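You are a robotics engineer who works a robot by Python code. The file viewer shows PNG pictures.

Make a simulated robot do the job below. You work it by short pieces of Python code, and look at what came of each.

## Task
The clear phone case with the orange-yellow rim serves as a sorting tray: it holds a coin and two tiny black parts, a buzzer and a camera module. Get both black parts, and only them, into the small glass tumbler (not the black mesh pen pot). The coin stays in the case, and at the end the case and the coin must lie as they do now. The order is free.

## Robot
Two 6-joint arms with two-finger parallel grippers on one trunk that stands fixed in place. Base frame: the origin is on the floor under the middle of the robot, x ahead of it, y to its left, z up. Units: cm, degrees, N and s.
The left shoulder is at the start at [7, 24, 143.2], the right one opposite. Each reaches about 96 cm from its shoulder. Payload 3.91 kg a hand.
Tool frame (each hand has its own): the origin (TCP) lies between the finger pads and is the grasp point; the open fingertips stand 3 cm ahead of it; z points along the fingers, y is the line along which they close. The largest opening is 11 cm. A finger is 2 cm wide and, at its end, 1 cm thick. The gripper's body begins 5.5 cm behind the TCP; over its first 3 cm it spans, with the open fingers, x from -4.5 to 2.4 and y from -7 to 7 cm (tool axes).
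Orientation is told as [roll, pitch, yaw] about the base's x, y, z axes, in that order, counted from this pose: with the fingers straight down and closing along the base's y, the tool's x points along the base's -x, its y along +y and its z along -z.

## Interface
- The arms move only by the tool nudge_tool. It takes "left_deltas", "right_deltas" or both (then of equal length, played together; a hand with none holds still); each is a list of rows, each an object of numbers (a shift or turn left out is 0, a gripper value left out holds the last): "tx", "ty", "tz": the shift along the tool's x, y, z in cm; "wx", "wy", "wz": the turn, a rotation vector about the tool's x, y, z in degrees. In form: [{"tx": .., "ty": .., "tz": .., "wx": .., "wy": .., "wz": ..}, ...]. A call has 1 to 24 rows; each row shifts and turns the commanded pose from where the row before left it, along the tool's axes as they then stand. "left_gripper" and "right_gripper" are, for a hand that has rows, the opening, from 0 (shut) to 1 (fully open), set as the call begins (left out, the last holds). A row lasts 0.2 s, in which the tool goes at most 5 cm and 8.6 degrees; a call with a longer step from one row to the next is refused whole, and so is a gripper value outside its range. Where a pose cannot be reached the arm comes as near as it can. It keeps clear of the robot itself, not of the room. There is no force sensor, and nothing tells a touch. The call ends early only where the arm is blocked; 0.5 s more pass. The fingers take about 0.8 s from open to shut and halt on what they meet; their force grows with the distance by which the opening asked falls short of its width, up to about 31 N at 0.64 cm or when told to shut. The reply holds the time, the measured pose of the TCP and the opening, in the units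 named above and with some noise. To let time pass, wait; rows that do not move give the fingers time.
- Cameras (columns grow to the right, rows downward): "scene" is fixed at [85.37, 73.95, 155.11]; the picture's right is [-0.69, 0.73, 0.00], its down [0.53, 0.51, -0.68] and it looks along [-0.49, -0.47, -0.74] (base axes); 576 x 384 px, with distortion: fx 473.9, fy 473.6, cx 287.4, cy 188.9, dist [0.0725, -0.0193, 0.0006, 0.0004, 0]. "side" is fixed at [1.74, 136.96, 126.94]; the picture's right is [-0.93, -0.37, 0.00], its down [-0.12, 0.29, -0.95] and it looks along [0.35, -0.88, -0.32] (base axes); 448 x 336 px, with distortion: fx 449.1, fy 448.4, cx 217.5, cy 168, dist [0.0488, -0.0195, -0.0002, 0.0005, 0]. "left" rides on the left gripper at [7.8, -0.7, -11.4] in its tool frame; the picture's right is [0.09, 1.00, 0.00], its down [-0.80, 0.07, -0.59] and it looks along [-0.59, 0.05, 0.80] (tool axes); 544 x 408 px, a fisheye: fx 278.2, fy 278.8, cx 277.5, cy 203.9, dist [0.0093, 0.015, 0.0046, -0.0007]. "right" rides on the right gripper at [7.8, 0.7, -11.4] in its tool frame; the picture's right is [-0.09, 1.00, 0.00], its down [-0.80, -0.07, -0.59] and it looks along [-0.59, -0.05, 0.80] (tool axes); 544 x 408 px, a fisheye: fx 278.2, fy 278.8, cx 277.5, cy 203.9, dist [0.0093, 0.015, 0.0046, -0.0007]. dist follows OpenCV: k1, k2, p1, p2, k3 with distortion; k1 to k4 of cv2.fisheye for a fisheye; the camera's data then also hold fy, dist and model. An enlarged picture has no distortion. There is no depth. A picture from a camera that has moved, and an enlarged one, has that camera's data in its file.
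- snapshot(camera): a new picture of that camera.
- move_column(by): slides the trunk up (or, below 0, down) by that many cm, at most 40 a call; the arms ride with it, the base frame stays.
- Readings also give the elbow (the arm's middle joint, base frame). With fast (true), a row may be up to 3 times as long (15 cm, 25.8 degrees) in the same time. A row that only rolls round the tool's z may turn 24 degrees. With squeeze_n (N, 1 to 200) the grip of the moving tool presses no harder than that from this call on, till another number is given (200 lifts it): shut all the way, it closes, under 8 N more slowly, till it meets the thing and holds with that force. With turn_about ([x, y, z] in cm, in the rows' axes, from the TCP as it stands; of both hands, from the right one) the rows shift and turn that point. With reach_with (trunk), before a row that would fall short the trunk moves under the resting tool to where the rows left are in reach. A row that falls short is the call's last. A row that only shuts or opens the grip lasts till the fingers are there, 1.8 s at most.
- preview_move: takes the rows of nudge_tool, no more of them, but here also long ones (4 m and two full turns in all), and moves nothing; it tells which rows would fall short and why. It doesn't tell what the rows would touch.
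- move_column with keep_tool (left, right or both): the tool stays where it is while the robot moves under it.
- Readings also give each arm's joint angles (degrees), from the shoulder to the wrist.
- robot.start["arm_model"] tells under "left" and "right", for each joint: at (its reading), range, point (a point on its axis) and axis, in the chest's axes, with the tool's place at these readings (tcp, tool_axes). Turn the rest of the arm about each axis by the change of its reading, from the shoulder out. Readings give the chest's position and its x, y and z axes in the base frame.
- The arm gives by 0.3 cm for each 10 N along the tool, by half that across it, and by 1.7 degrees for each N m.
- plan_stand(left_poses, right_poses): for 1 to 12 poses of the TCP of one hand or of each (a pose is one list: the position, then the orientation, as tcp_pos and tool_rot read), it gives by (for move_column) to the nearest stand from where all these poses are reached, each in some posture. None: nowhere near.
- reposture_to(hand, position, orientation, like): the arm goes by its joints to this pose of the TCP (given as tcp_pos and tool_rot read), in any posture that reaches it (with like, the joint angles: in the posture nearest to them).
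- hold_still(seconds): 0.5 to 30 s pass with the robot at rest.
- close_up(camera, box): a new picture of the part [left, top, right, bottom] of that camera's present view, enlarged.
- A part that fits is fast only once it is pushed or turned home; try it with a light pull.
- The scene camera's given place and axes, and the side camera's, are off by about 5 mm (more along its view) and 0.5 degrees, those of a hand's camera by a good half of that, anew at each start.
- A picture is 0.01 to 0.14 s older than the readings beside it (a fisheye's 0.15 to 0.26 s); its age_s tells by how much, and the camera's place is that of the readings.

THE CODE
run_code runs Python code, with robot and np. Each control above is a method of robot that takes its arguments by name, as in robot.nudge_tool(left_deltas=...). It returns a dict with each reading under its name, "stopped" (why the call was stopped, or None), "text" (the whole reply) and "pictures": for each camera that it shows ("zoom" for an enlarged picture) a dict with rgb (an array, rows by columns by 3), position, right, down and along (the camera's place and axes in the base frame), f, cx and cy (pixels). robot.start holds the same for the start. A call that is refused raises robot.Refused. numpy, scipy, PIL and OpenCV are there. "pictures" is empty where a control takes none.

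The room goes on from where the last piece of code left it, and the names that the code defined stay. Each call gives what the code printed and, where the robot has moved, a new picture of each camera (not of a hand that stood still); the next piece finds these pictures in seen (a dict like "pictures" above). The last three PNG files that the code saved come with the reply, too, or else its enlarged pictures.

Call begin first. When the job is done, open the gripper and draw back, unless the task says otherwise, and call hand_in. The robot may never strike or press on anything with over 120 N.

Request:
begin()

```text
The code runs in /workdir/runs/start0.
time: 0.0
left_tcp_pos: [41.22, 50.02, 105.12]
left_tool_rot: [-0.1, 0.0, 0.0]
left_finger_gap: 10.98
left_joint angles: [-7.3, 60.9, 0.0, 111.4, 60.2, -93.2, 18.6]
left_elbow: [6.46, 59.84, 123.5]
right_tcp_pos: [35.86, -23.78, 95.79]
right_tool_rot: [-0.1, 0.0, 0.0]
right_finger_gap: 11.0
right_joint angles: [-9.8, 0.1, 0.0, 123.3, 0.1, -113.5, 0.1]
right_elbow: [1.96, -24.22, 102.37]
trunk travel left (down, up): [-92.7, 1.3]
chest position: [0.26, 0.11, 143.1]
chest axes: [[1.0, 0.0, -0.0015], [0.0, 1.0, -0.0014], [0.0015, 0.0014, 1.0]]
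at 0 s; pictures: scene, right, left, side
```

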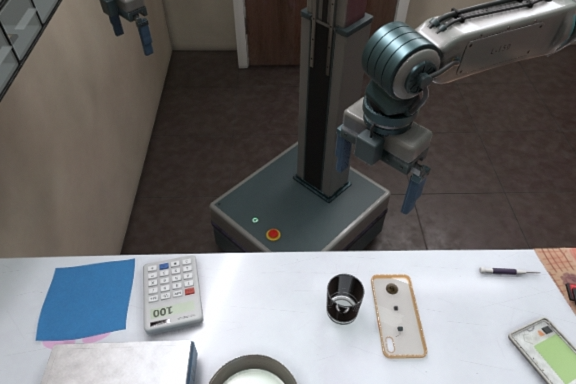

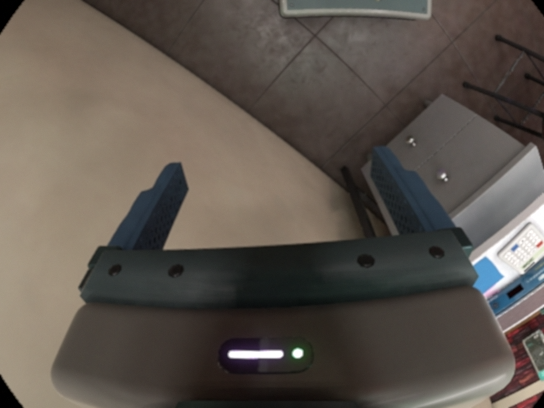

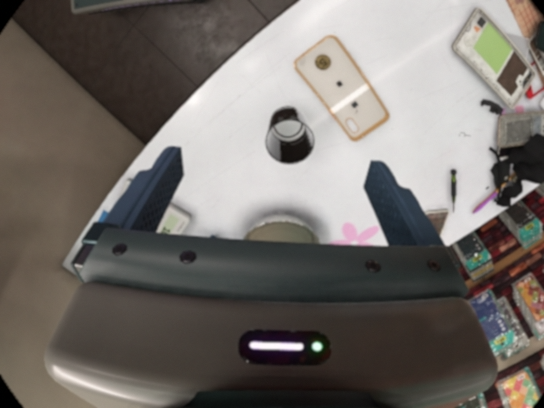

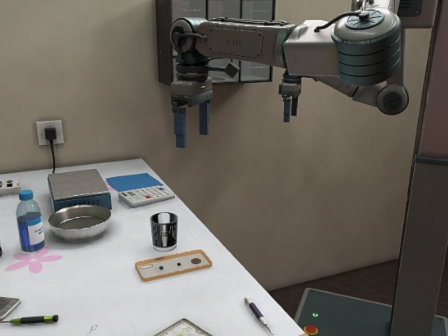

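```python
print(robot.start.keys())
for k,v in robot.start.items():
    if k!='pictures': print(k, v)
for c,p in robot.start['pictures'].items():
    print(c,{k:(v if k!='rgb' else v.shape) for k,v in p.items()})
a=robot.close_up(camera='scene',box=[310,255,450,375])
b=robot.close_up(camera='left',box=[250,20,410,170])
c=robot.close_up(camera='side',box=[120,195,230,295])
```

```text
dict_keys(['stopped', 'text', 'time', 'left_tcp_pos', 'left_tool_rot', 'left_finger_gap', 'left_joint angles', 'left_elbow', 'right_tcp_pos', 'right_tool_rot', 'right_finger_gap', 'right_joint angles', 'right_elbow', 'trunk travel left (down, up)', 'chest position', 'chest axes', 'pictures', 'arm_model'])
stopped None
text time: 0.0
left_tcp_pos: [41.22, 50.02, 105.12]
left_tool_rot: [-0.1, 0.0, 0.0]
left_finger_gap: 10.98
left_joint angles: [-7.3, 60.9, 0.0, 111.4, 60.2, -93.2, 18.6]
left_elbow: [6.46, 59.84, 123.5]
right_tcp_pos: [35.86, -23.78, 95.79]
right_tool_rot: [-0.1, 0.0, 0.0]
right_finger_gap: 11.0
right_joint angles: [-9.8, 0.1, 0.0, 123.3, 0.1, -113.5, 0.1]
right_elbow: [1.96, -24.22, 102.37]
trunk travel left (down, up): [-92.7, 1.3]
chest position: [0.26, 0.11, 143.1]
chest axes: [[1.0, 0.0, -0.0015], [0.0, 1.0, -0.0014], [0.0015, 0.0014, 1.0]]
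time 0.0
left_tcp_pos [41.22, 50.02, 105.12]
left_tool_rot [-0.1, 0.0, 0.0]
left_finger_gap 10.98
left_joint angles [-7.3, 60.9, 0.0, 111.4, 60.2, -93.2, 18.6]
left_elbow [6.46, 59.84, 123.5]
right_tcp_pos [35.86, -23.78, 95.79]
right_tool_rot [-0.1, 0.0, 0.0]
right_finger_gap 11.0
right_joint angles [-9.8, 0.1, 0.0, 123.3, 0.1, -113.5, 0.1]
right_elbow [1.96, -24.22, 102.37]
trunk travel left (down, up) [-92.7, 1.3]
chest position [0.26, 0.11, 143.1]
chest axes [[1.0, 0.0, -0.0015], [0.0, 1.0, -0.0014], [0.0015, 0.0014, 1.0]]
arm_model {'left': {'at': [-7.35, 60.93, 0.0, 111.37, 60.22, -93.17, 18.62], 'range': [[-66.0, 170.0], [-23.0, 147.0], [0.0, 0.0], [2.0, 144.0], [-164.0, 164.0], [-115.0, 115.0], [-172.0, 172.0]], 'point': [[6.79, 16.39, 0.1], [6.79, 23.81, 0.11], [6.04, 34.56, -5.8], [6.26, 59.67, -19.85], [17.76, 57.63, -20.18], [40.93, 49.83, -18.77], [40.94, 49.84, -24.27]], 'axis': [[0.0, -1.0, -0.0014], [0.992, 0.0002, -0.1265], [0.0, 0.0, 0.0], [-0.1106, -0.4846, -0.8677], [-0.9461, 0.3186, -0.0574], [-0.319, -0.9477, -0.0024], [-0.0028, -0.0016, 1.0]], 'slides': [False, False, False, False, False, False, False], 'tcp': [40.98, 49.86, -37.77], 'tool_axes': [[-1.0, -0.0004, -0.0028], [-0.0004, 1.0, 0.0016], [0.0028, 0.0016, -1.0]]}, 'right': {'at': [-9.84, 0.1, 0.0, 123.33, 0.12, -113.47, 0.06], 'range': [[-66.0, 170.0], [-23.0, 147.0], [0.0, 0.0], [2.0, 144.0], [-164.0, 164.0], [-115.0, 115.0], [-172.0, 172.0]], 'point': [[6.79, -16.77, 0.06], [6.79, -24.19, 0.05], [4.71, -24.2, -12.08], [1.82, -24.21, -40.7], [13.18, -24.2, -37.93], [35.61, -24.19, -28.13], [35.62, -24.19, -33.63]], 'axis': [[0.0, -1.0, -0.0014], [-0.9855, -0.0002, 0.1694], [0.0, 0.0, 0.0], [0.0003, -1.0, 0.0003], [0.9165, 0.0004, 0.4], [0.0011, -1.0, -0.0016], [0.0019, 0.0016, -1.0]], 'slides':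 [False, False, False, False, False, False, False], 'tcp': [35.65, -24.16, -47.13], 'tool_axes': [[-1.0, 0.0, -0.0019], [0.0, 1.0, 0.0016], [0.0019, 0.0016, -1.0]]}}
scene {'position': array([ 85.37,  73.95, 155.11]), 'right': array([-0.6873,  0.7263,  0.    ]), 'down': array([ 0.5347,  0.506 , -0.6768]), 'along': array([-0.4916, -0.4652, -0.7361]), 'f': 473.9, 'cx': 287.4, 'cy': 188.9, 'fy': 473.6, 'dist': array([ 0.0725, -0.0193,  0.0006,  0.0004,  0.    ]), 'model': 'radial', 'age_s': 0.023, 'rgb': (384, 576, 3)}
right {'position': array([ 28.12, -23.14, 107.32]), 'right': array([ 8.810e-02,  9.961e-01, -8.000e-04]), 'down': array([ 0.8017, -0.0704,  0.5935]), 'along': array([ 0.5911, -0.0529, -0.8048]), 'f': 278.2, 'cx': 277.5, 'cy': 203.9, 'fy': 278.8, 'dist': array([ 0.0093,  0.015 ,  0.0046, -0.0007]), 'model': 'fisheye', 'age_s': 0.221, 'rgb': (408, 544, 3)}
left {'position': array([ 33.46,  49.39, 116.51]), 'right': array([-8.96e-02,  9.96e-01, -2.00e-04]), 'down': array([0.8009, 0.0721, 0.5944]), 'along': array([ 0.5921,  0.0531, -0.8041]), 'f': 278.2, 'cx': 277.5, 'cy': 203.9, 'fy': 278.8, 'dist': array([ 0.0093,  0.015 ,  0.0046, -0.0007]), 'model': 'fisheye', 'age_s': 0.215, 'rgb': (408, 544, 3)}
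side {'position': array([  1.74, 136.96, 126.94]), 'right': array([-0.9301, -0.3674,  0.    ]), 'down': array([-0.1164,  0.2947, -0.9485]), 'along': array([ 0.3485, -0.8821, -0.3169]), 'f': 449.1, 'cx': 217.5, 'cy': 168.0, 'fy': 448.4, 'dist': array([ 0.0488, -0.0195, -0.0002,  0.0005,  0.    ]), 'model': 'radial', 'age_s': 0.041, 'rgb': (336, 448, 3)}
at 0 s; pictures: 002_zoom.png, 003_zoom.png, 004_zoom.png
```

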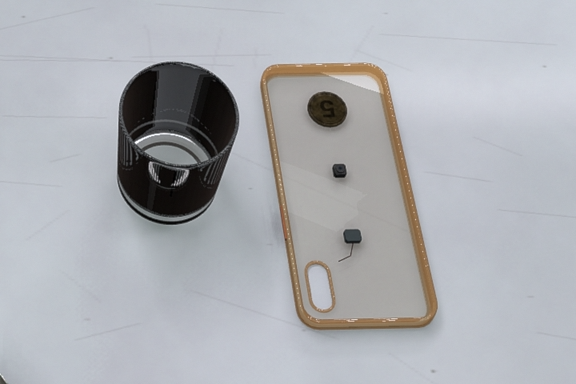

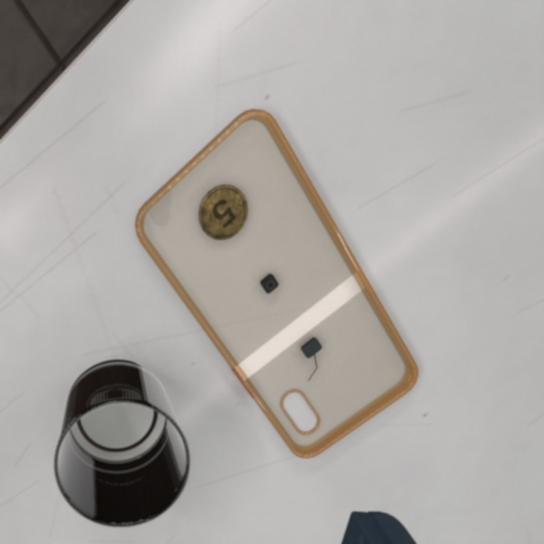

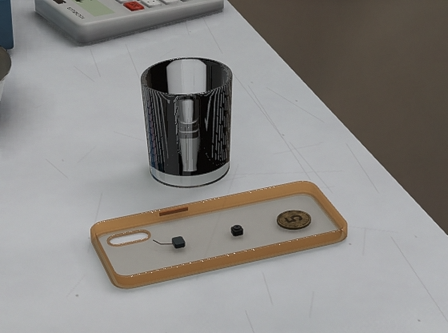

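```python
import cv2
from PIL import Image
from scipy.spatial.transform import Rotation as Rot
np.set_printoptions(precision=3,suppress=True)
def ray(p,u,v):
    fx=p['f'];fy=p.get('fy',fx)
    K=np.array([[fx,0,p['cx']],[0,fy,p['cy']],[0,0,1.]])
    pt=np.array([[[u,v]]],float)
    m=p.get('model')
    if m=='fisheye': x,y=cv2.fisheye.undistortPoints(pt,K,np.array(p['dist'],float))[0,0]
    elif m=='radial': x,y=cv2.undistortPoints(pt,K,np.array(p['dist'],float))[0,0]
    else: x,y=(u-p['cx'])/fx,(v-p['cy'])/fy
    d=x*np.array(p['right'])+y*np.array(p['down'])+np.array(p['along'])
    return np.array(p['position'],float),d/np.linalg.norm(d)
def proj(p,X):
    d=np.array(X,float)-p['position']
    c=np.array([d@p['right'],d@p['down'],d@p['along']])
    fx=p['f'];fy=p.get('fy',fx)
    K=np.array([[fx,0,p['cx']],[0,fy,p['cy']],[0,0,1.]])
    m=p.get('model')
    if m=='fisheye': return cv2.fisheye.projectPoints(c.reshape(1,1,3),np.zeros(3),np.zeros(3),K,np.array(p['dist'],float))[0].ravel()
    if m=='radial': return cv2.projectPoints(c.reshape(1,1,3),np.zeros(3),np.zeros(3),K,np.array(p['dist'],float))[0].ravel()
    return np.array([fx*c[0]/c[2]+p['cx'],fy*c[1]/c[2]+p['cy']])
def tri(rs):
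    A=np.zeros((3,3));b=np.zeros(3)
    for o,d in rs:
        M=np.eye(3)-np.outer(d,d);A+=M;b+=M@o
    X=np.linalg.solve(A,b)
    return X,np.array([np.linalg.norm(np.cross(X-o,d)) for o,d in rs])
def onz(p,u,v,z):
    o,d=ray(p,u,v);return o+d*(z-o[2])/d[2]
A,B,C=[x['pictures']['zoom'] for x in (a,b,c)]
print({k:v for k,v in A.items() if k!='rgb'})
for n,pa,pb,pc in [('coin',(327,109),(223,211),(294,219)),('cam',(339,170),(269,283),(237,230)),('buz',(352,236),(311,347),(178.5,242)),('rim',(179,114),(122,463),(186,76))]:
    print(n,tri([ray(A,*pa),ray(B,*pb),ray(C,*pc)]))
d=robot.close_up(camera='left',box=[404,60,544,230])
e=robot.close_up(camera='scene',box=[355,275,430,345])
f=robot.close_up(camera='side',box=[140,245,215,285])
```

```text
{'position': array([ 85.37,  73.95, 155.11]), 'right': array([-0.687,  0.726,  0.   ]), 'down': array([ 0.535,  0.506, -0.677]), 'along': array([-0.492, -0.465, -0.736]), 'f': 1533.9, 'cx': -8.7, 'cy': -212.0, 'age_s': 0.023}
coin (array([38.095, 56.292, 75.999]), array([0.552, 0.15 , 0.663]))
cam (array([40.945, 59.131, 76.1  ]), array([0.569, 0.113, 0.639]))
buz (array([43.767, 61.982, 76.14 ]), array([0.554, 0.113, 0.604]))
rim (array([48.03 , 52.377, 83.06 ]), array([0.566, 0.106, 0.624]))
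at 0 s; pictures: 005_zoom.png, 006_zoom.png, 007_zoom.png
```

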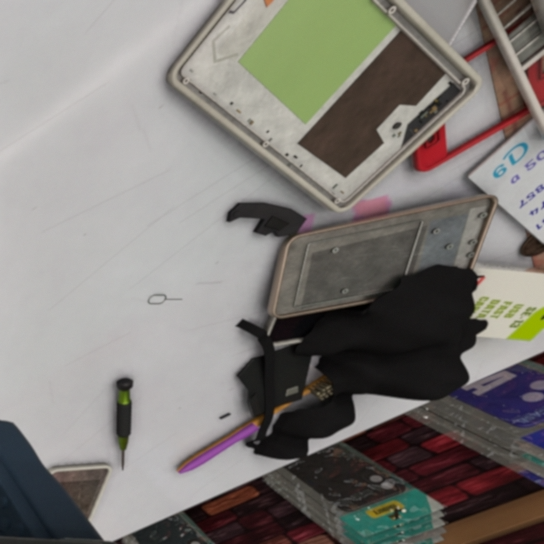

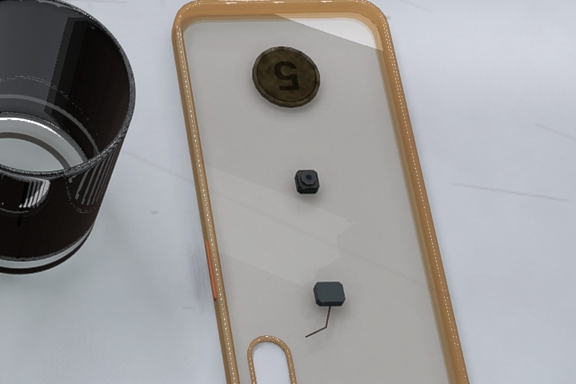

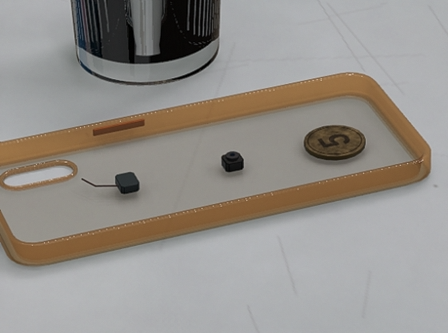

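```python
R0=np.diag([-1.,1,-1])
def Rof(rpy): return Rot.from_euler('xyz',rpy,degrees=True).as_matrix()@R0
last=robot.start
def pose(r=None):
    r=r or last
    return np.array(r['left_tcp_pos'],float),Rof(r['left_tool_rot'])
def rows_to(p,rpy,step=2.5,astep=6,frm=None):
    p0,Ra=frm or pose()
    Rb=Rof(rpy);p=np.array(p,float)
    rv=Rot.from_matrix(Ra.T@Rb).as_rotvec(degrees=True)
    n=int(max(1,np.ceil(np.linalg.norm(p-p0)/step),np.ceil(np.linalg.norm(rv)/astep)))
    rows=[];Rc=Ra
    for i in range(n):
        t=Rc.T@((p-p0)/n);w=rv/n
        rows.append(dict(tx=float(t[0]),ty=float(t[1]),tz=float(t[2]),wx=float(w[0]),wy=float(w[1]),wz=float(w[2])))
        Rc=Rc@Rot.from_rotvec(w,degrees=True).as_matrix()
    return rows
def show(r):
    print(r['time'],r['left_tcp_pos'],r['left_tool_rot'],'gap',r['left_finger_gap'],r['left_joint angles'],'stopped',r['stopped'])
def go(p,rpy,step=2.5,astep=6,**kw):
    global last
    rows=rows_to(p,rpy,step,astep)
    for i in range(0,len(rows),24):
        last=robot.nudge_tool(left_deltas=rows[i:i+24],**kw)
        show(last)
        if last['stopped']: print(last['text']);break
    return last
for yaw in (45,-45):
    print(robot.preview_move(left_deltas=rows_to([42,60,79],[0,0,yaw],step=5,astep=8))['text'])
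r=go([42,60,95],[0,0,0])
print(r['text'])
views=[]
views.append(robot.snapshot(camera='left')['pictures']['left'])
```

```text
every row is in reach
every row is in reach
1.9 [41.94, 60.04, 94.8] [-0.2, 0.1, 0.0] gap 10.98 [-6.6, 55.3, 0.0, 88.7, 55.6, -82.7, -1.0] stopped None
time: 1.9
left_tcp_pos: [41.94, 60.04, 94.8]
left_tool_rot: [-0.2, 0.1, 0.0]
left_finger_gap: 10.98
left_joint angles: [-6.6, 55.3, 0.0, 88.7, 55.6, -82.7, -1.0]
left_elbow: [6.44, 57.65, 119.81]
right_tcp_pos: [35.87, -23.75, 95.82]
right_tool_rot: [-0.1, 0.0, 0.0]
right_finger_gap: 11.0
right_joint angles: [-9.8, 0.0, 0.0, 123.3, 0.0, -113.6, 0.0]
right_elbow: [1.78, -24.19, 102.45]
left joints allow a turn about the tool's z of: [170.0, -170.0]
trunk travel left (down, up): [-92.7, 1.3]
chest position: [0.25, 0.14, 143.1]
chest axes: [[1.0, 0.0, -0.0014], [0.0, 1.0, -0.0015], [0.0014, 0.0015, 1.0]]
at 2 s; pictures: scene, left, side
```

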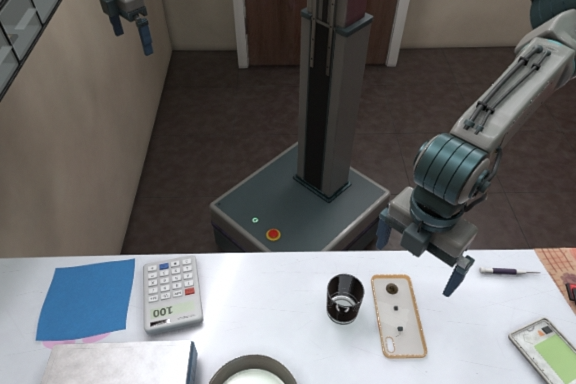

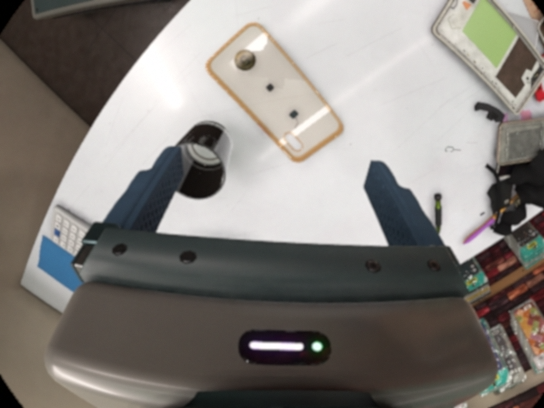

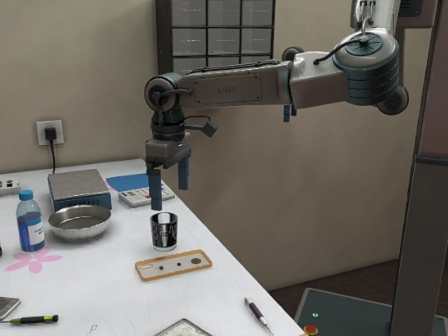

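```python
data=[]
CEN=np.array([41,59.1,76.])
def look(X=CEN,half=50,cam='left',keep=True):
    global last
    last=robot.hold_still(seconds=0.5)
    s=robot.snapshot(camera=cam)['pictures'][cam]
    u,v=proj(s,X)
    H,W=s['rgb'].shape[:2]
    l=int(np.clip(u-half,0,W-2*half));t=int(np.clip(v-half,0,H-2*half))
    z=robot.close_up(camera=cam,box=[l,t,l+2*half,t+2*half])['pictures']['zoom']
    dd=dict(z=z,s=s,p=pose()[0],R=pose()[1])
    if keep:data.append(dd)
    return dd
look()
go([42,60,91],[0,0,45]);look(half=60)
go([42,60,91],[0,0,-45]);look(half=60)
for i,dd in enumerate(data): print({k:v for k,v in dd['z'].items() if k!='rgb'})
```

```text
5.3 [41.85, 60.04, 91.47] [0.0, -0.4, 44.8] gap 10.98 [-5.6, 50.8, 0.0, 85.2, 50.9, -81.0, 41.2] stopped None
9.2 [42.09, 59.83, 90.94] [-0.4, -0.1, -44.9] gap 10.98 [-4.6, 49.9, 0.0, 83.9, 50.8, -81.6, -49.7] stopped None
{'position': array([ 34.29,  59.45, 106.36]), 'right': array([-0.09 ,  0.996, -0.003]), 'down': array([0.801, 0.074, 0.594]), 'along': array([ 0.592,  0.051, -0.804]), 'f': 1221.4, 'cx': 315.7, 'cy': 847.1, 'age_s': 0.233}
{'position': array([ 36.73,  53.83, 102.7 ]), 'right': array([-0.766,  0.643,  0.   ]), 'down': array([0.514, 0.612, 0.6  ]), 'along': array([ 0.386,  0.46 , -0.8  ]), 'f': 1035.1, 'cx': 269.6, 'cy': 734.9, 'age_s': 0.241}
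{'position': array([ 36.04,  64.88, 102.33]), 'right': array([ 0.641,  0.767, -0.007]), 'down': array([ 0.619, -0.512,  0.595]), 'along': array([ 0.453, -0.386, -0.804]), 'f': 1056.2, 'cx': 323.3, 'cy': 700.1, 'age_s': 0.235}
at 10 s; pictures: scene, left, side, 015_zoom.png, 019_zoom.png, 023_zoom.png
```

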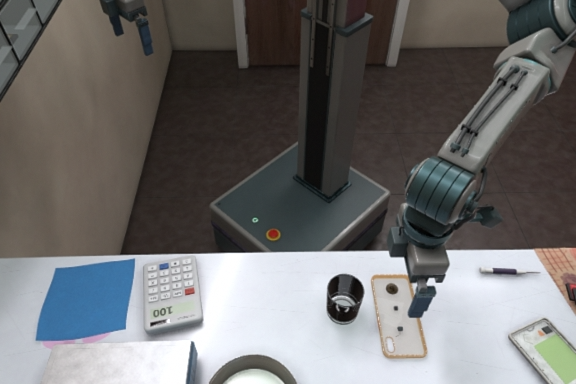

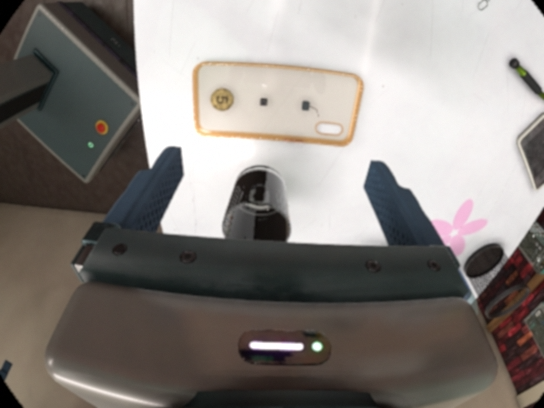

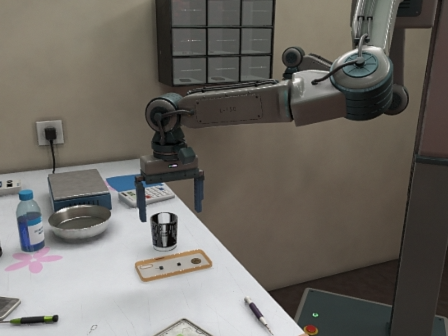

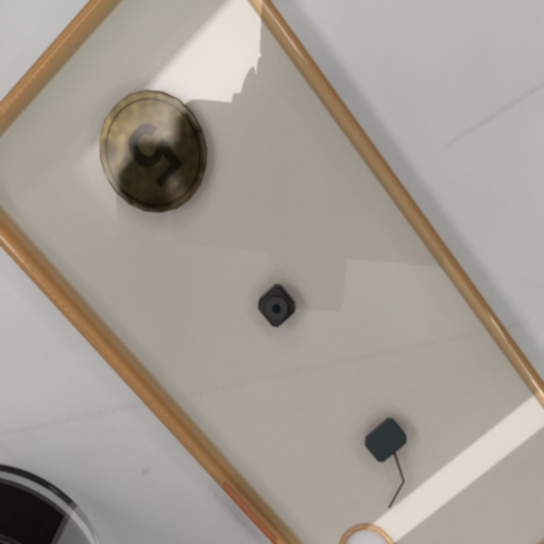

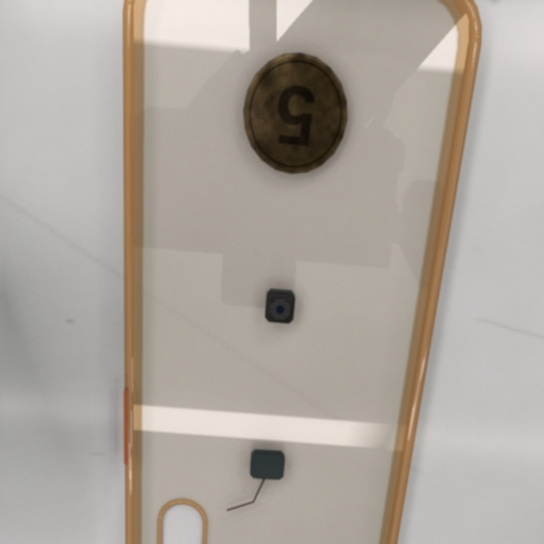

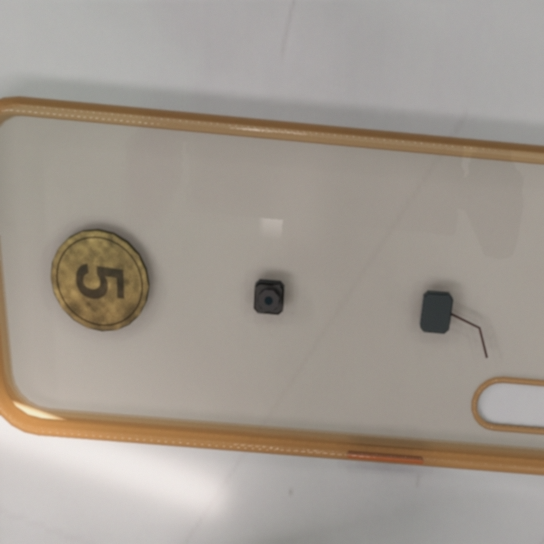

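```python
g=robot.close_up(camera='left',box=[440,210,530,300])
go([42,60,90],[0,0,-100],left_gripper=0.25);look(half=60)
go([48,60,90],[0,0,-10]);look(half=60)
```

```text
12.3 [42.06, 60.08, 90.04] [-0.2, 0.2, -100.1] gap 2.76 [-4.4, 48.9, 0.0, 82.8, 49.3, -80.9, -105.6] stopped None
16.4 [48.06, 59.83, 90.02] [-0.1, -0.2, -10.0] gap 2.76 [7.5, 42.5, 0.0, 73.8, 42.3, -85.3, -20.8] stopped None
at 17 s; pictures: scene, left, side, 025_zoom.png, 029_zoom.png, 033_zoom.png
```

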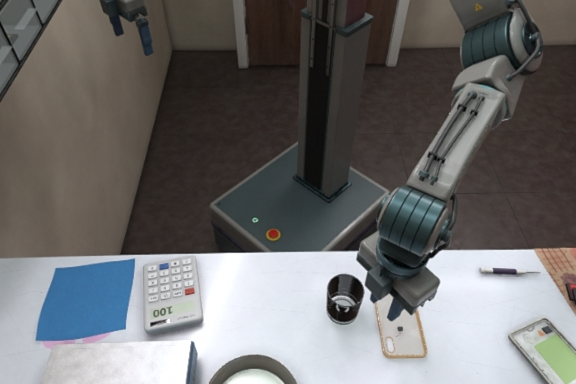

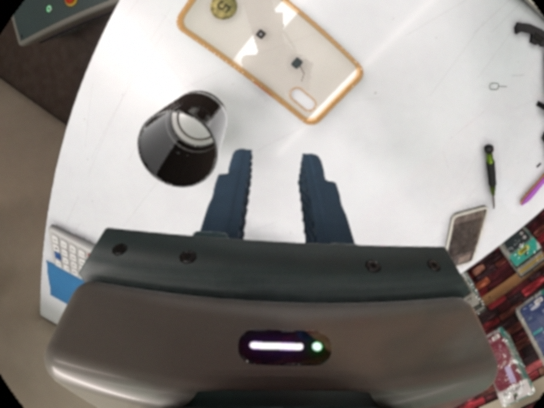

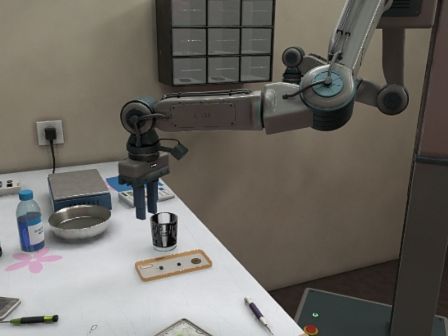

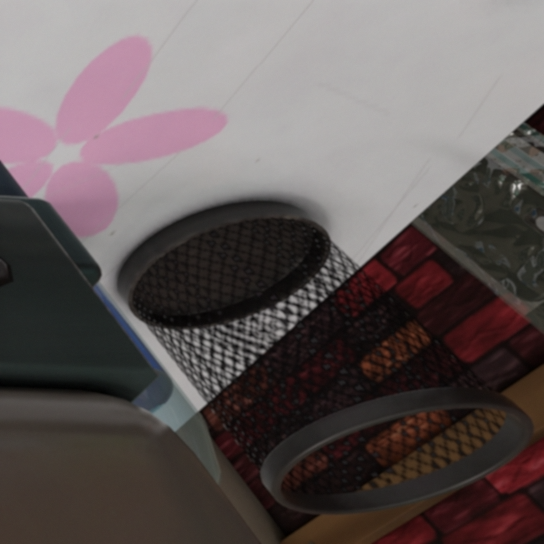

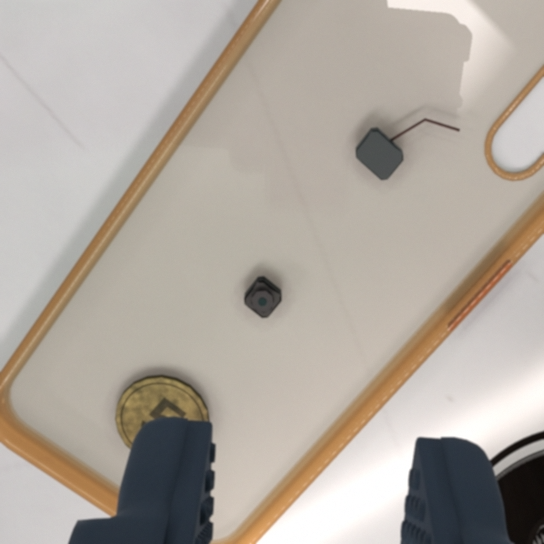

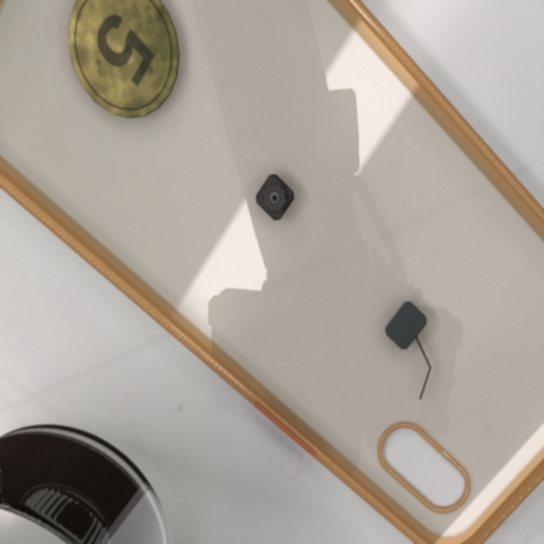

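```python
from scipy.optimize import least_squares
obs={0:dict(lens=(276.5,308.5),buz=(385.5,440),kink=(403.5,482),tip=(389,507),coin=(153.5,151),speck=(145,471)),
1:dict(lens=(280,309),buz=(267.5,465),kink=(253,502),tip=(227,510),coin=(296,113),speck=(70,321)),
2:dict(lens=(268.5,300),buz=(436.5,312),kink=(480,328),tip=(487,357),coin=(100,280),speck=(290,492)),
3:dict(lens=(262,301),buz=(379.5,154),kink=(425.5,119.5),tip=(459,129),speck=(391,442)),
4:dict(lens=(274,197.5),buz=(406,325.5),kink=(430,368),tip=(420.5,399),speck=(180,407))}
def corr(p,R,x):
    q=dict(p)
    q['position']=p['position']+R@x[:3]
    D=R@Rot.from_rotvec(x[3:6],degrees=True).as_matrix()@R.T
    for k in('right','down','along'):q[k]=D@p[k]
    return q
def BA():
    names=sorted({n for o in obs.values() for n in o})
    init={n:tri([ray(data[i]['z'],*o[n]) for i,o in obs.items() if n in o]) for n in names}
    ids=list(obs)
    def res(x):
        out=[x[:3]/0.3,x[3:6]/0.3]
        for j,i in enumerate(ids):
            e=x[6+3*len(names)+6*j:][:6]
            out+= [e[:3]/0.03,e[3:]/0.08]
            q=corr(data[i]['z'],data[i]['R'],x[:6]+e)
            for n,uv in obs[i].items():
                k=names.index(n)
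                out.append((proj(q,x[6+3*k:9+3*k])-uv)/1.0)
        return np.concatenate(out)
    x0=np.concatenate([np.zeros(6)]+[init[n][0] for n in names]+[np.zeros(6*len(ids))])
    s=least_squares(res,x0)
    sd=np.sqrt(np.diag(np.linalg.inv(s.jac.T@s.jac)))
    print('cal',s.x[:6],sd[:6],'cost',s.cost)
    P={}
    for k,n in enumerate(names):
        P[n]=s.x[6+3*k:9+3*k];print(n,P[n],sd[6+3*k:9+3*k],'raw',init[n])
    return s.x[:6],P
cal,P=BA()
ft=robot.close_up(camera='left',box=[220,135,330,245])
```

```text
cal [ 0.376  0.669  0.063  1.202 -0.401 -0.277] [0.115 0.115 0.3   0.241 0.229 0.261] cost 833.6107967386071
buz [43.699 62.094 75.726] [0.035 0.036 0.401] raw (array([43.616, 61.969, 76.534]), array([0.201, 0.059, 0.154, 0.157, 0.109]))
coin [37.858 56.261 76.12 ] [0.058 0.055 0.396] raw (array([37.993, 56.275, 76.517]), array([0.164, 0.031, 0.194]))
kink [44.728 62.69  75.639] [0.039 0.039 0.404] raw (array([44.614, 62.54 , 76.47 ]), array([0.215, 0.054, 0.155, 0.162, 0.12 ]))
lens [40.801 59.154 76.059] [0.039 0.036 0.392] raw (array([40.804, 59.121, 76.748]), array([0.21 , 0.061, 0.16 , 0.177, 0.109]))
speck [44.343 56.322 77.646] [0.04  0.05  0.382] raw (array([44.169, 56.378, 78.477]), array([0.237, 0.47 , 0.469, 0.782, 0.409]))
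tip [45.455 62.425 75.578] [0.043 0.039 0.405] raw (array([45.315, 62.275, 76.417]), array([0.205, 0.063, 0.149, 0.171, 0.109]))
at 17 s; pictures: 035_zoom.png
```

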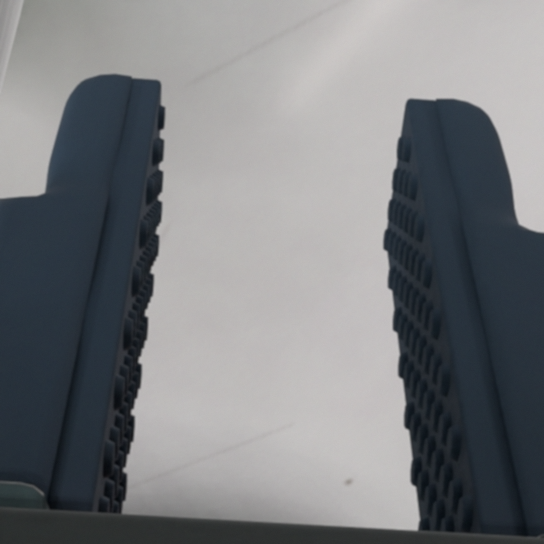

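```python
obs[3].pop('speck')
cal,P=BA()
F=ft['pictures']['zoom'];p,R=pose()
Fc=corr(F,R,cal)
for nm,uv in [('L',(160,81)),('R',(408,99))]:
    for cam in (F,Fc):
        o,d=ray(cam,*uv);o=R.T@(o-p);d=R.T@d
        print(nm,'at x=1',o+d*(1-o[0])/d[0],'at z=3',o+d*(3-o[2])/d[2])
```

```text
cal [-0.038  0.149  0.007 -0.045  0.223  0.211] [0.116 0.117 0.3   0.248 0.234 0.261] cost 9.215258031761497
buz [43.643 62.075 76.349] [0.034 0.036 0.395] raw (array([43.616, 61.969, 76.534]), array([0.201, 0.059, 0.154, 0.157, 0.109]))
coin [37.949 56.358 76.158] [0.057 0.054 0.396] raw (array([37.993, 56.275, 76.517]), array([0.164, 0.031, 0.194]))
kink [44.647 62.646 76.289] [0.038 0.039 0.397] raw (array([44.614, 62.54 , 76.47 ]), array([0.215, 0.054, 0.155, 0.162, 0.12 ]))
lens [40.807 59.221 76.55 ] [0.038 0.036 0.387] raw (array([40.804, 59.121, 76.748]), array([0.21 , 0.061, 0.16 , 0.177, 0.109]))
speck [45.028 56.182 76.032] [0.049 0.052 0.401] raw (array([44.979, 56.107, 76.443]), array([0.164, 0.038, 0.202, 0.063]))
tip [45.351 62.378 76.233] [0.042 0.039 0.399] raw (array([45.315, 62.275, 76.417]), array([0.205, 0.063, 0.149, 0.171, 0.109]))
L at x=1 [ 1.    -1.59   2.945] at z=3 [ 0.973 -1.594  3.   ]
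L at x=1 [ 1.    -1.458  3.022] at z=3 [ 1.011 -1.456  3.   ]
R at x=1 [1.    1.333 2.997] at z=3 [0.999 1.333 3.   ]
R at x=1 [1.    1.471 3.05 ] at z=3 [1.024 1.464 3.   ]
at 17 s; pictures: none, as the robot has not moved
```

```python
def projN(p,X):
    d=X-p['position'];c=np.stack([d@p['right'],d@p['down'],d@p['along']],-1)
    if p.get('model')=='fisheye':
        K=np.array([[p['f'],0,p['cx']],[0,p['fy'],p['cy']],[0,0,1.]])
        return cv2.fisheye.projectPoints(c.reshape(-1,1,3),np.zeros(3),np.zeros(3),K,np.array(p['dist'],float))[0].reshape(X.shape[:-1]+(2,))
    return np.stack([p['f']*c[...,0]/c[...,2]+p['cx'],p.get('fy',p['f'])*c[...,1]/c[...,2]+p['cy']],-1)
def top(p,cen,half,n=400,grid=0.5):
    g=(np.arange(n)-n/2)/(n/2)*half
    X=np.zeros((n,n,3));X[...,0]=cen[0]+g[None,:];X[...,1]=cen[1]-g[:,None];X[...,2]=cen[2]
    uv=projN(p,X).astype(np.float32)
    im=cv2.remap(np.ascontiguousarray(p['rgb']),uv[...,0],uv[...,1],cv2.INTER_CUBIC)
    if grid:
        for k in np.arange(-20,21)*grid:
            for j in np.arange(-20,21)*grid:
                cv2.circle(im,(int(n/2+k/half*n/2),int(n/2+j/half*n/2)),1,(255,0,0),-1)
    return im
rows=[]
for nm in('lens','buz'):
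    rows.append(np.hstack([top(corr(data[i]['z'],data[i]['R'],cal),P[nm]-[0,0,0.15*(nm=='lens')],1.0,300) for i in (1,2,3,4)]))
Image.fromarray(np.vstack(rows)).save('parts.png')
go([49,52,96],[0,0,45],left_gripper=1.0)
t1=look(X=np.array([48,52.4,80]),half=70,keep=False)
Image.fromarray(t1['z']['rgb']).save('t1.png')
go([49,52,96],[0,0,-45])
t2=look(X=np.array([48,52.4,80]),half=70,keep=False)
Image.fromarray(t2['z']['rgb']).save('t2.png')
```

```text
19.4 [48.9, 51.97, 96.15] [0.2, -0.1, 45.1] gap 10.98 [7.0, 40.4, 0.0, 89.9, 40.2, -96.9, 45.0] stopped None
23.7 [49.11, 52.2, 95.87] [0.1, 0.1, -44.9] gap 10.98 [7.3, 40.2, 0.0, 89.3, 40.0, -96.6, -45.4] stopped None
at 24 s; pictures: scene, left, side, parts.png, t1.png, t2.png
```

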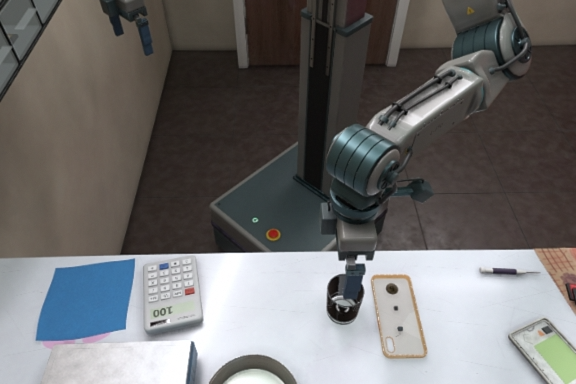

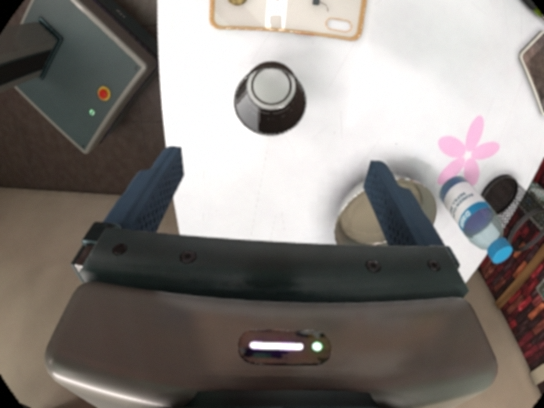

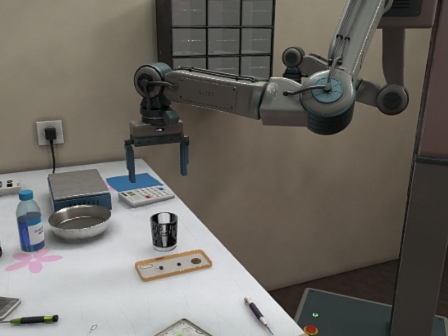

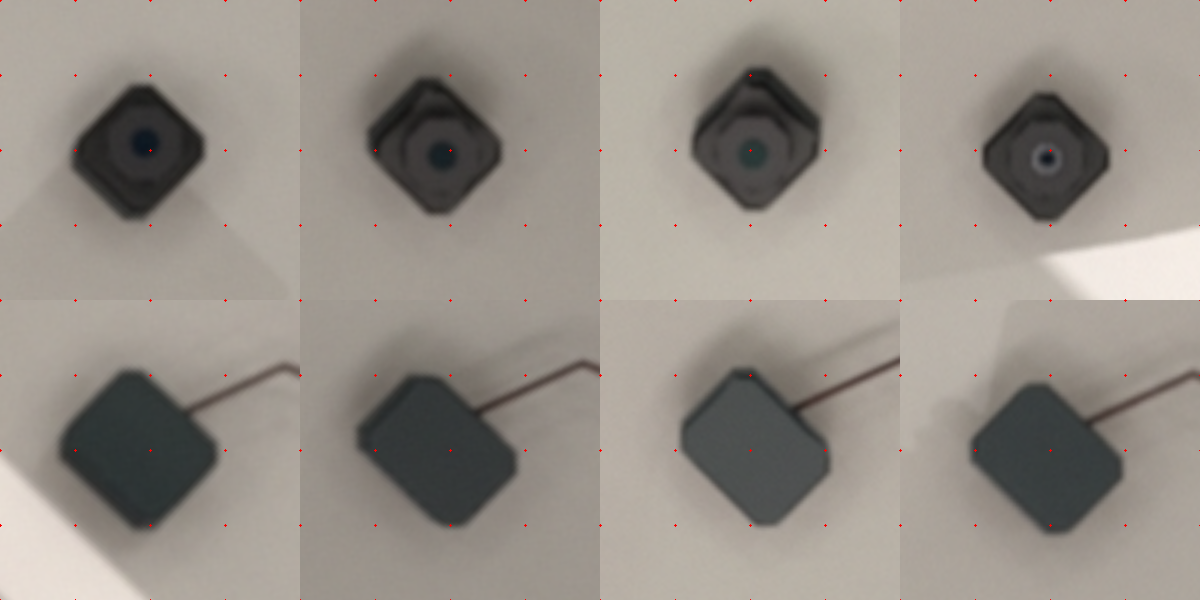

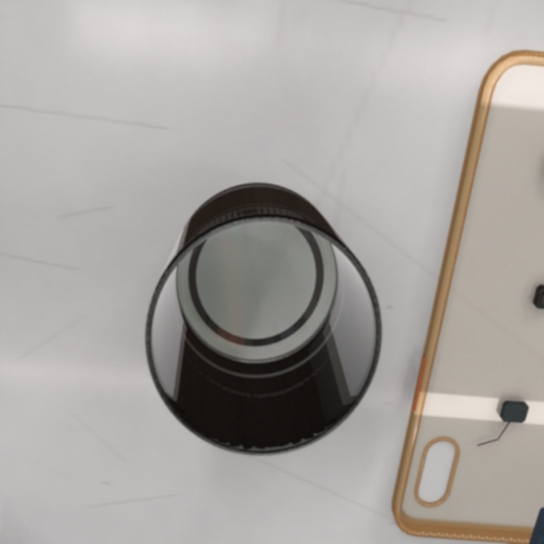

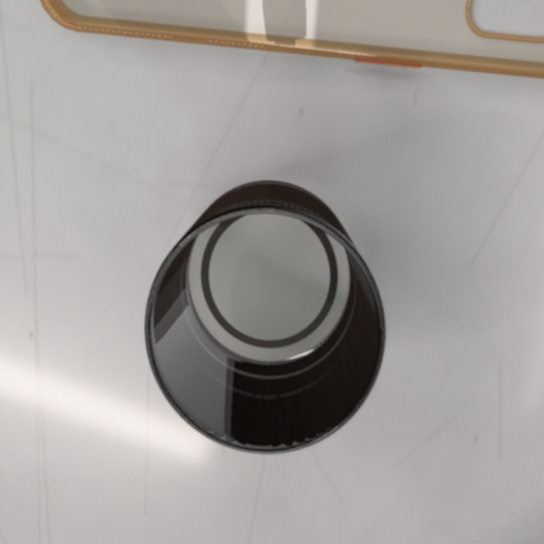

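```python
pts1=[(145,335),(382,330),(265,214),(255,454),(178,420),(345,418),(357,255),(176,254)]
pts2=[(144,332),(385,335),(267,208),(267,453),(178,418),(352,418),(352,248),(181,245)]
def rres(x):
    o=[]
    for t,pts in((t1,pts1),(t2,pts2)):
        q=corr(t['z'],t['R'],cal)
        for uv in pts:o.append(np.linalg.norm(onz(q,*uv,x[2])[:2]-x[:2])-x[3])
    return o
s=least_squares(rres,[48,52,83,3]);print(s.x,s.fun);RIM=s.x
go([41.5,60,92],[0,0,45],left_gripper=0.2)
go([38.5,57,85.5],[0,0,45]);look(half=60)
go([44,62.5,85.5],[0,0,45]);look(half=60)
go([41,59.5,83],[0,0,45]);look(X=np.array([42.2,60.6,76.2]),half=70)
```

```text
[47.95  52.343 83.335  3.192] [ 0.021 -0.045 -0.061  0.038  0.064 -0.031 -0.02  -0.003  0.065 -0.013
  0.044 -0.098  0.059 -0.039  0.017  0.002]
27.8 [41.45, 59.95, 92.01] [-0.1, 0.1, 45.0] gap 2.19 [-6.6, 52.1, 0.0, 86.2, 52.4, -81.0, 42.0] stopped None
29.2 [38.54, 57.18, 85.29] [0.0, -0.3, 45.0] gap 2.19 [-10.3, 45.3, 0.0, 84.9, 45.8, -75.8, 41.3] stopped None
31.0 [43.96, 62.28, 85.58] [0.0, 0.0, 45.0] gap 2.19 [2.3, 43.8, 0.0, 70.1, 45.1, -77.8, 31.0] stopped None
32.5 [40.94, 59.54, 83.0] [0.1, 0.0, 45.0] gap 2.19 [-3.2, 42.2, 0.0, 74.3, 43.9, -75.1, 34.2] stopped None
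at 33 s; pictures: scene, left, side, 049_zoom.png, 053_zoom.png, 057_zoom.png
```

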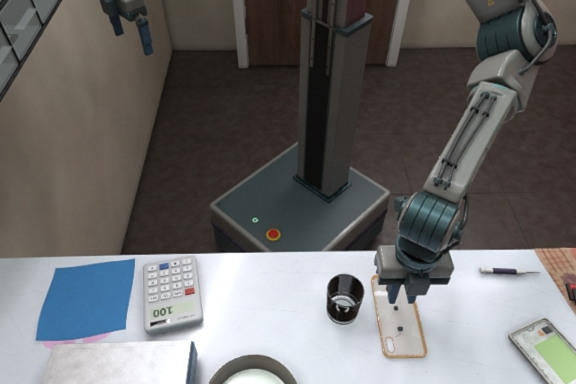

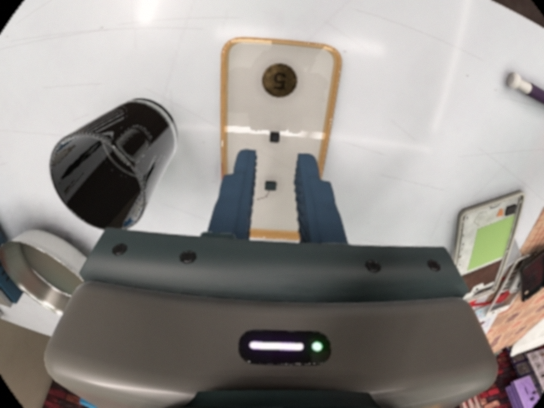

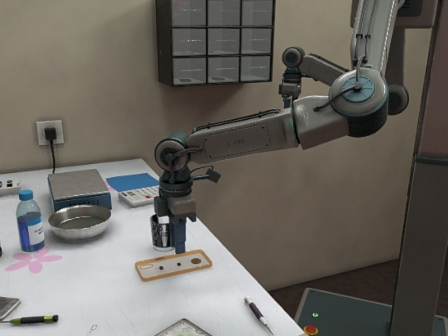

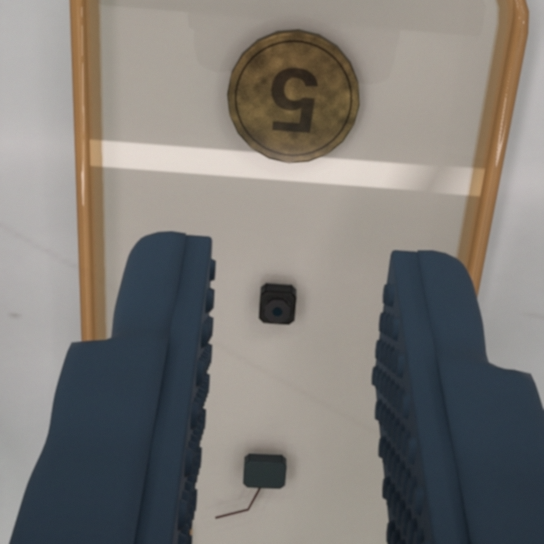

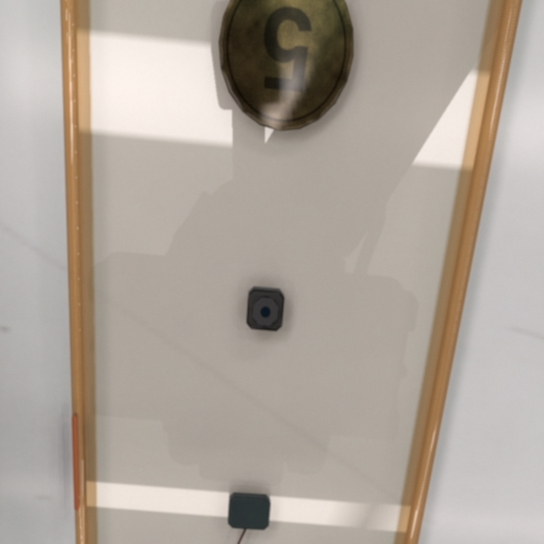

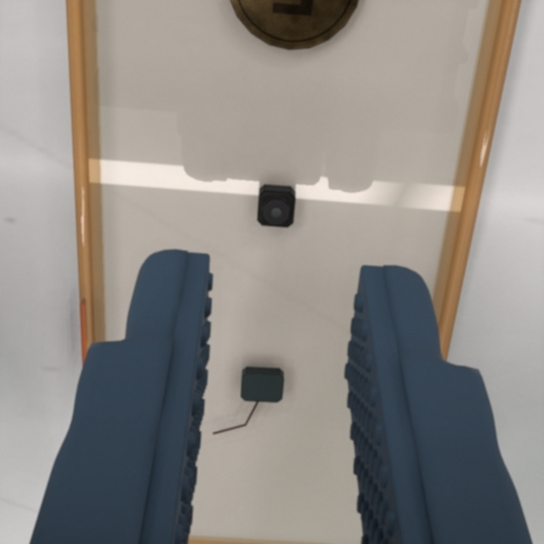

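```python
obs[5]=dict(lens=(277.5,311.5),buz=(265,471.5),kink=(248,509.5),tip=(216,518),coin=(293.5,96),speck=(14,315))
obs[6]=dict(lens=(265,312.5),buz=(249,511),speck=(4,329))
obs[7]=dict(lens=(275.5,212),buz=(262.5,385.5),kink=(246,424.5),tip=(213,433.5),speck=(9,220))
cal,P=BA()
im=np.mean([t['s']['rgb'].astype(float) for t in (data[0],data[1],data[2],t1,t2)],0).astype(np.uint8)
Image.fromarray(np.hstack([cv2.resize(im[135:175,160:200],None,fx=10,fy=10,interpolation=cv2.INTER_CUBIC),cv2.resize(im[145:185,355:395],None,fx=10,fy=10,interpolation=cv2.INTER_CUBIC)])).save('tips.png')
sd=robot.close_up(camera='side',box=[140,210,220,285])
Image.fromarray(sd['pictures']['zoom']['rgb']).save('sd.png')
sc=robot.close_up(camera='scene',box=[325,255,455,350])
Image.fromarray(sc['pictures']['zoom']['rgb']).save('sc.png')
```

```text
cal [-0.129  0.294 -0.005  0.151  0.186  0.404] [0.084 0.087 0.3   0.19  0.178 0.223] cost 22.3320236466319
buz [43.663 62.05  76.722] [0.029 0.03  0.32 ] raw (array([43.65 , 61.939, 76.688]), array([0.119, 0.036, 0.233, 0.231, 0.1  , 0.158, 0.227, 0.064]))
coin [38.032 56.429 76.567] [0.033 0.032 0.324] raw (array([38.021, 56.29 , 76.691]), array([0.116, 0.029, 0.243, 0.127]))
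kink [44.653 62.615 76.661] [0.031 0.032 0.321] raw (array([44.605, 62.527, 76.669]), array([0.159, 0.014, 0.211, 0.209, 0.123, 0.157, 0.081]))
lens [40.866 59.251 76.947] [0.026 0.026 0.32 ] raw (array([40.864, 59.111, 76.905]), array([0.118, 0.028, 0.249, 0.254, 0.107, 0.156, 0.23 , 0.076]))
speck [45.028 56.231 76.404] [0.035 0.03  0.324] raw (array([45.004, 56.09 , 76.567]), array([0.099, 0.042, 0.278, 0.056, 0.1  , 0.17 , 0.036]))
tip [45.347 62.347 76.637] [0.033 0.032 0.321] raw (array([45.299, 62.261, 76.648]), array([0.143, 0.017, 0.212, 0.228, 0.112, 0.167, 0.105]))
at 33 s; pictures: tips.png, sd.png, sc.png
```

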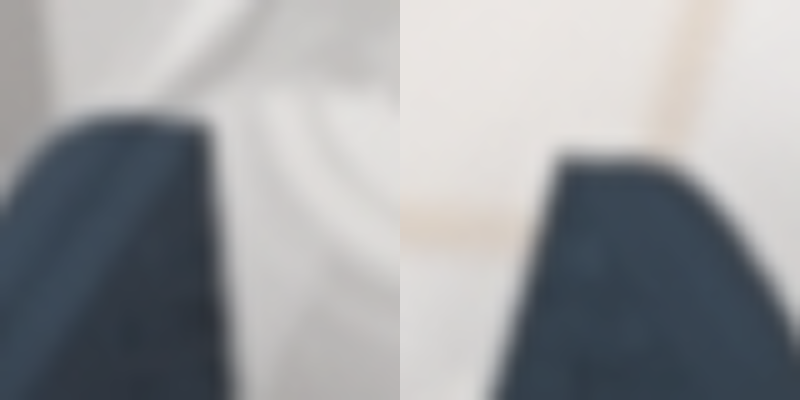

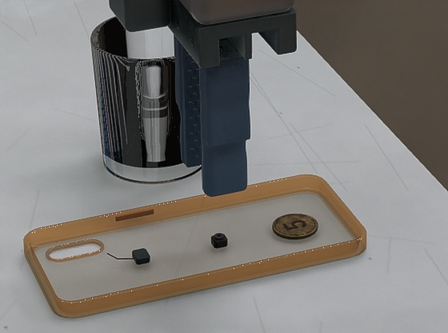

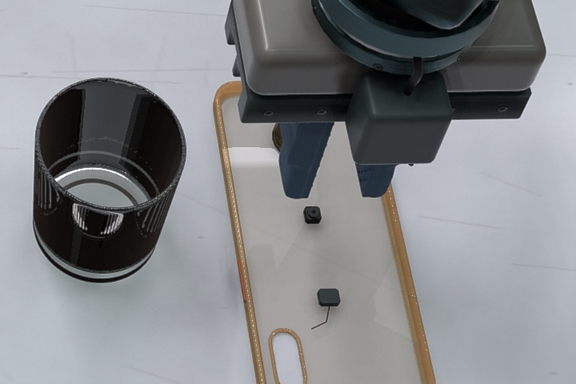

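```python
def zoomat(cam,X,half=32):
    p=robot.start['pictures'][cam];u,v=proj(p,X)
    H,W=p['rgb'].shape[:2];hw=W/12;hh=H/12
    box=[int(round(u-hw)),int(round(v-hh)),int(round(u-hw))+int(2*hw),int(round(v-hh))+int(2*hh)]
    return robot.close_up(camera=cam,box=box)['pictures']['zoom']
def up(im,k=2): return Image.fromarray(cv2.resize(im,None,fx=k,fy=k,interpolation=cv2.INTER_CUBIC))
def three(X,keep=False):
    global L,S,Cc
    L=look(X=X,half=45,keep=keep)
    S=zoomat('side',X);Cc=zoomat('scene',X)
    up(L['z']['rgb'],1.5).save('L.png');up(S['rgb']).save('S.png');up(Cc['rgb']).save('C.png')
    show(last)
go([40.85,59.23,81],[0,0,45],step=1)
three(np.array([40.85,59.23,77.]))
```

```text
34.0 [40.94, 59.16, 81.05] [0.0, 0.1, 45.0] gap 2.19 [-2.5, 40.3, 0.0, 71.6, 42.4, -73.6, 32.7] stopped None
34.5 [40.94, 59.16, 81.03] [0.1, 0.0, 45.0] gap 2.19 [-2.5, 40.3, 0.0, 71.6, 42.3, -73.5, 32.7] stopped None
at 35 s; pictures: scene, left, side, L.png, S.png, C.png
```

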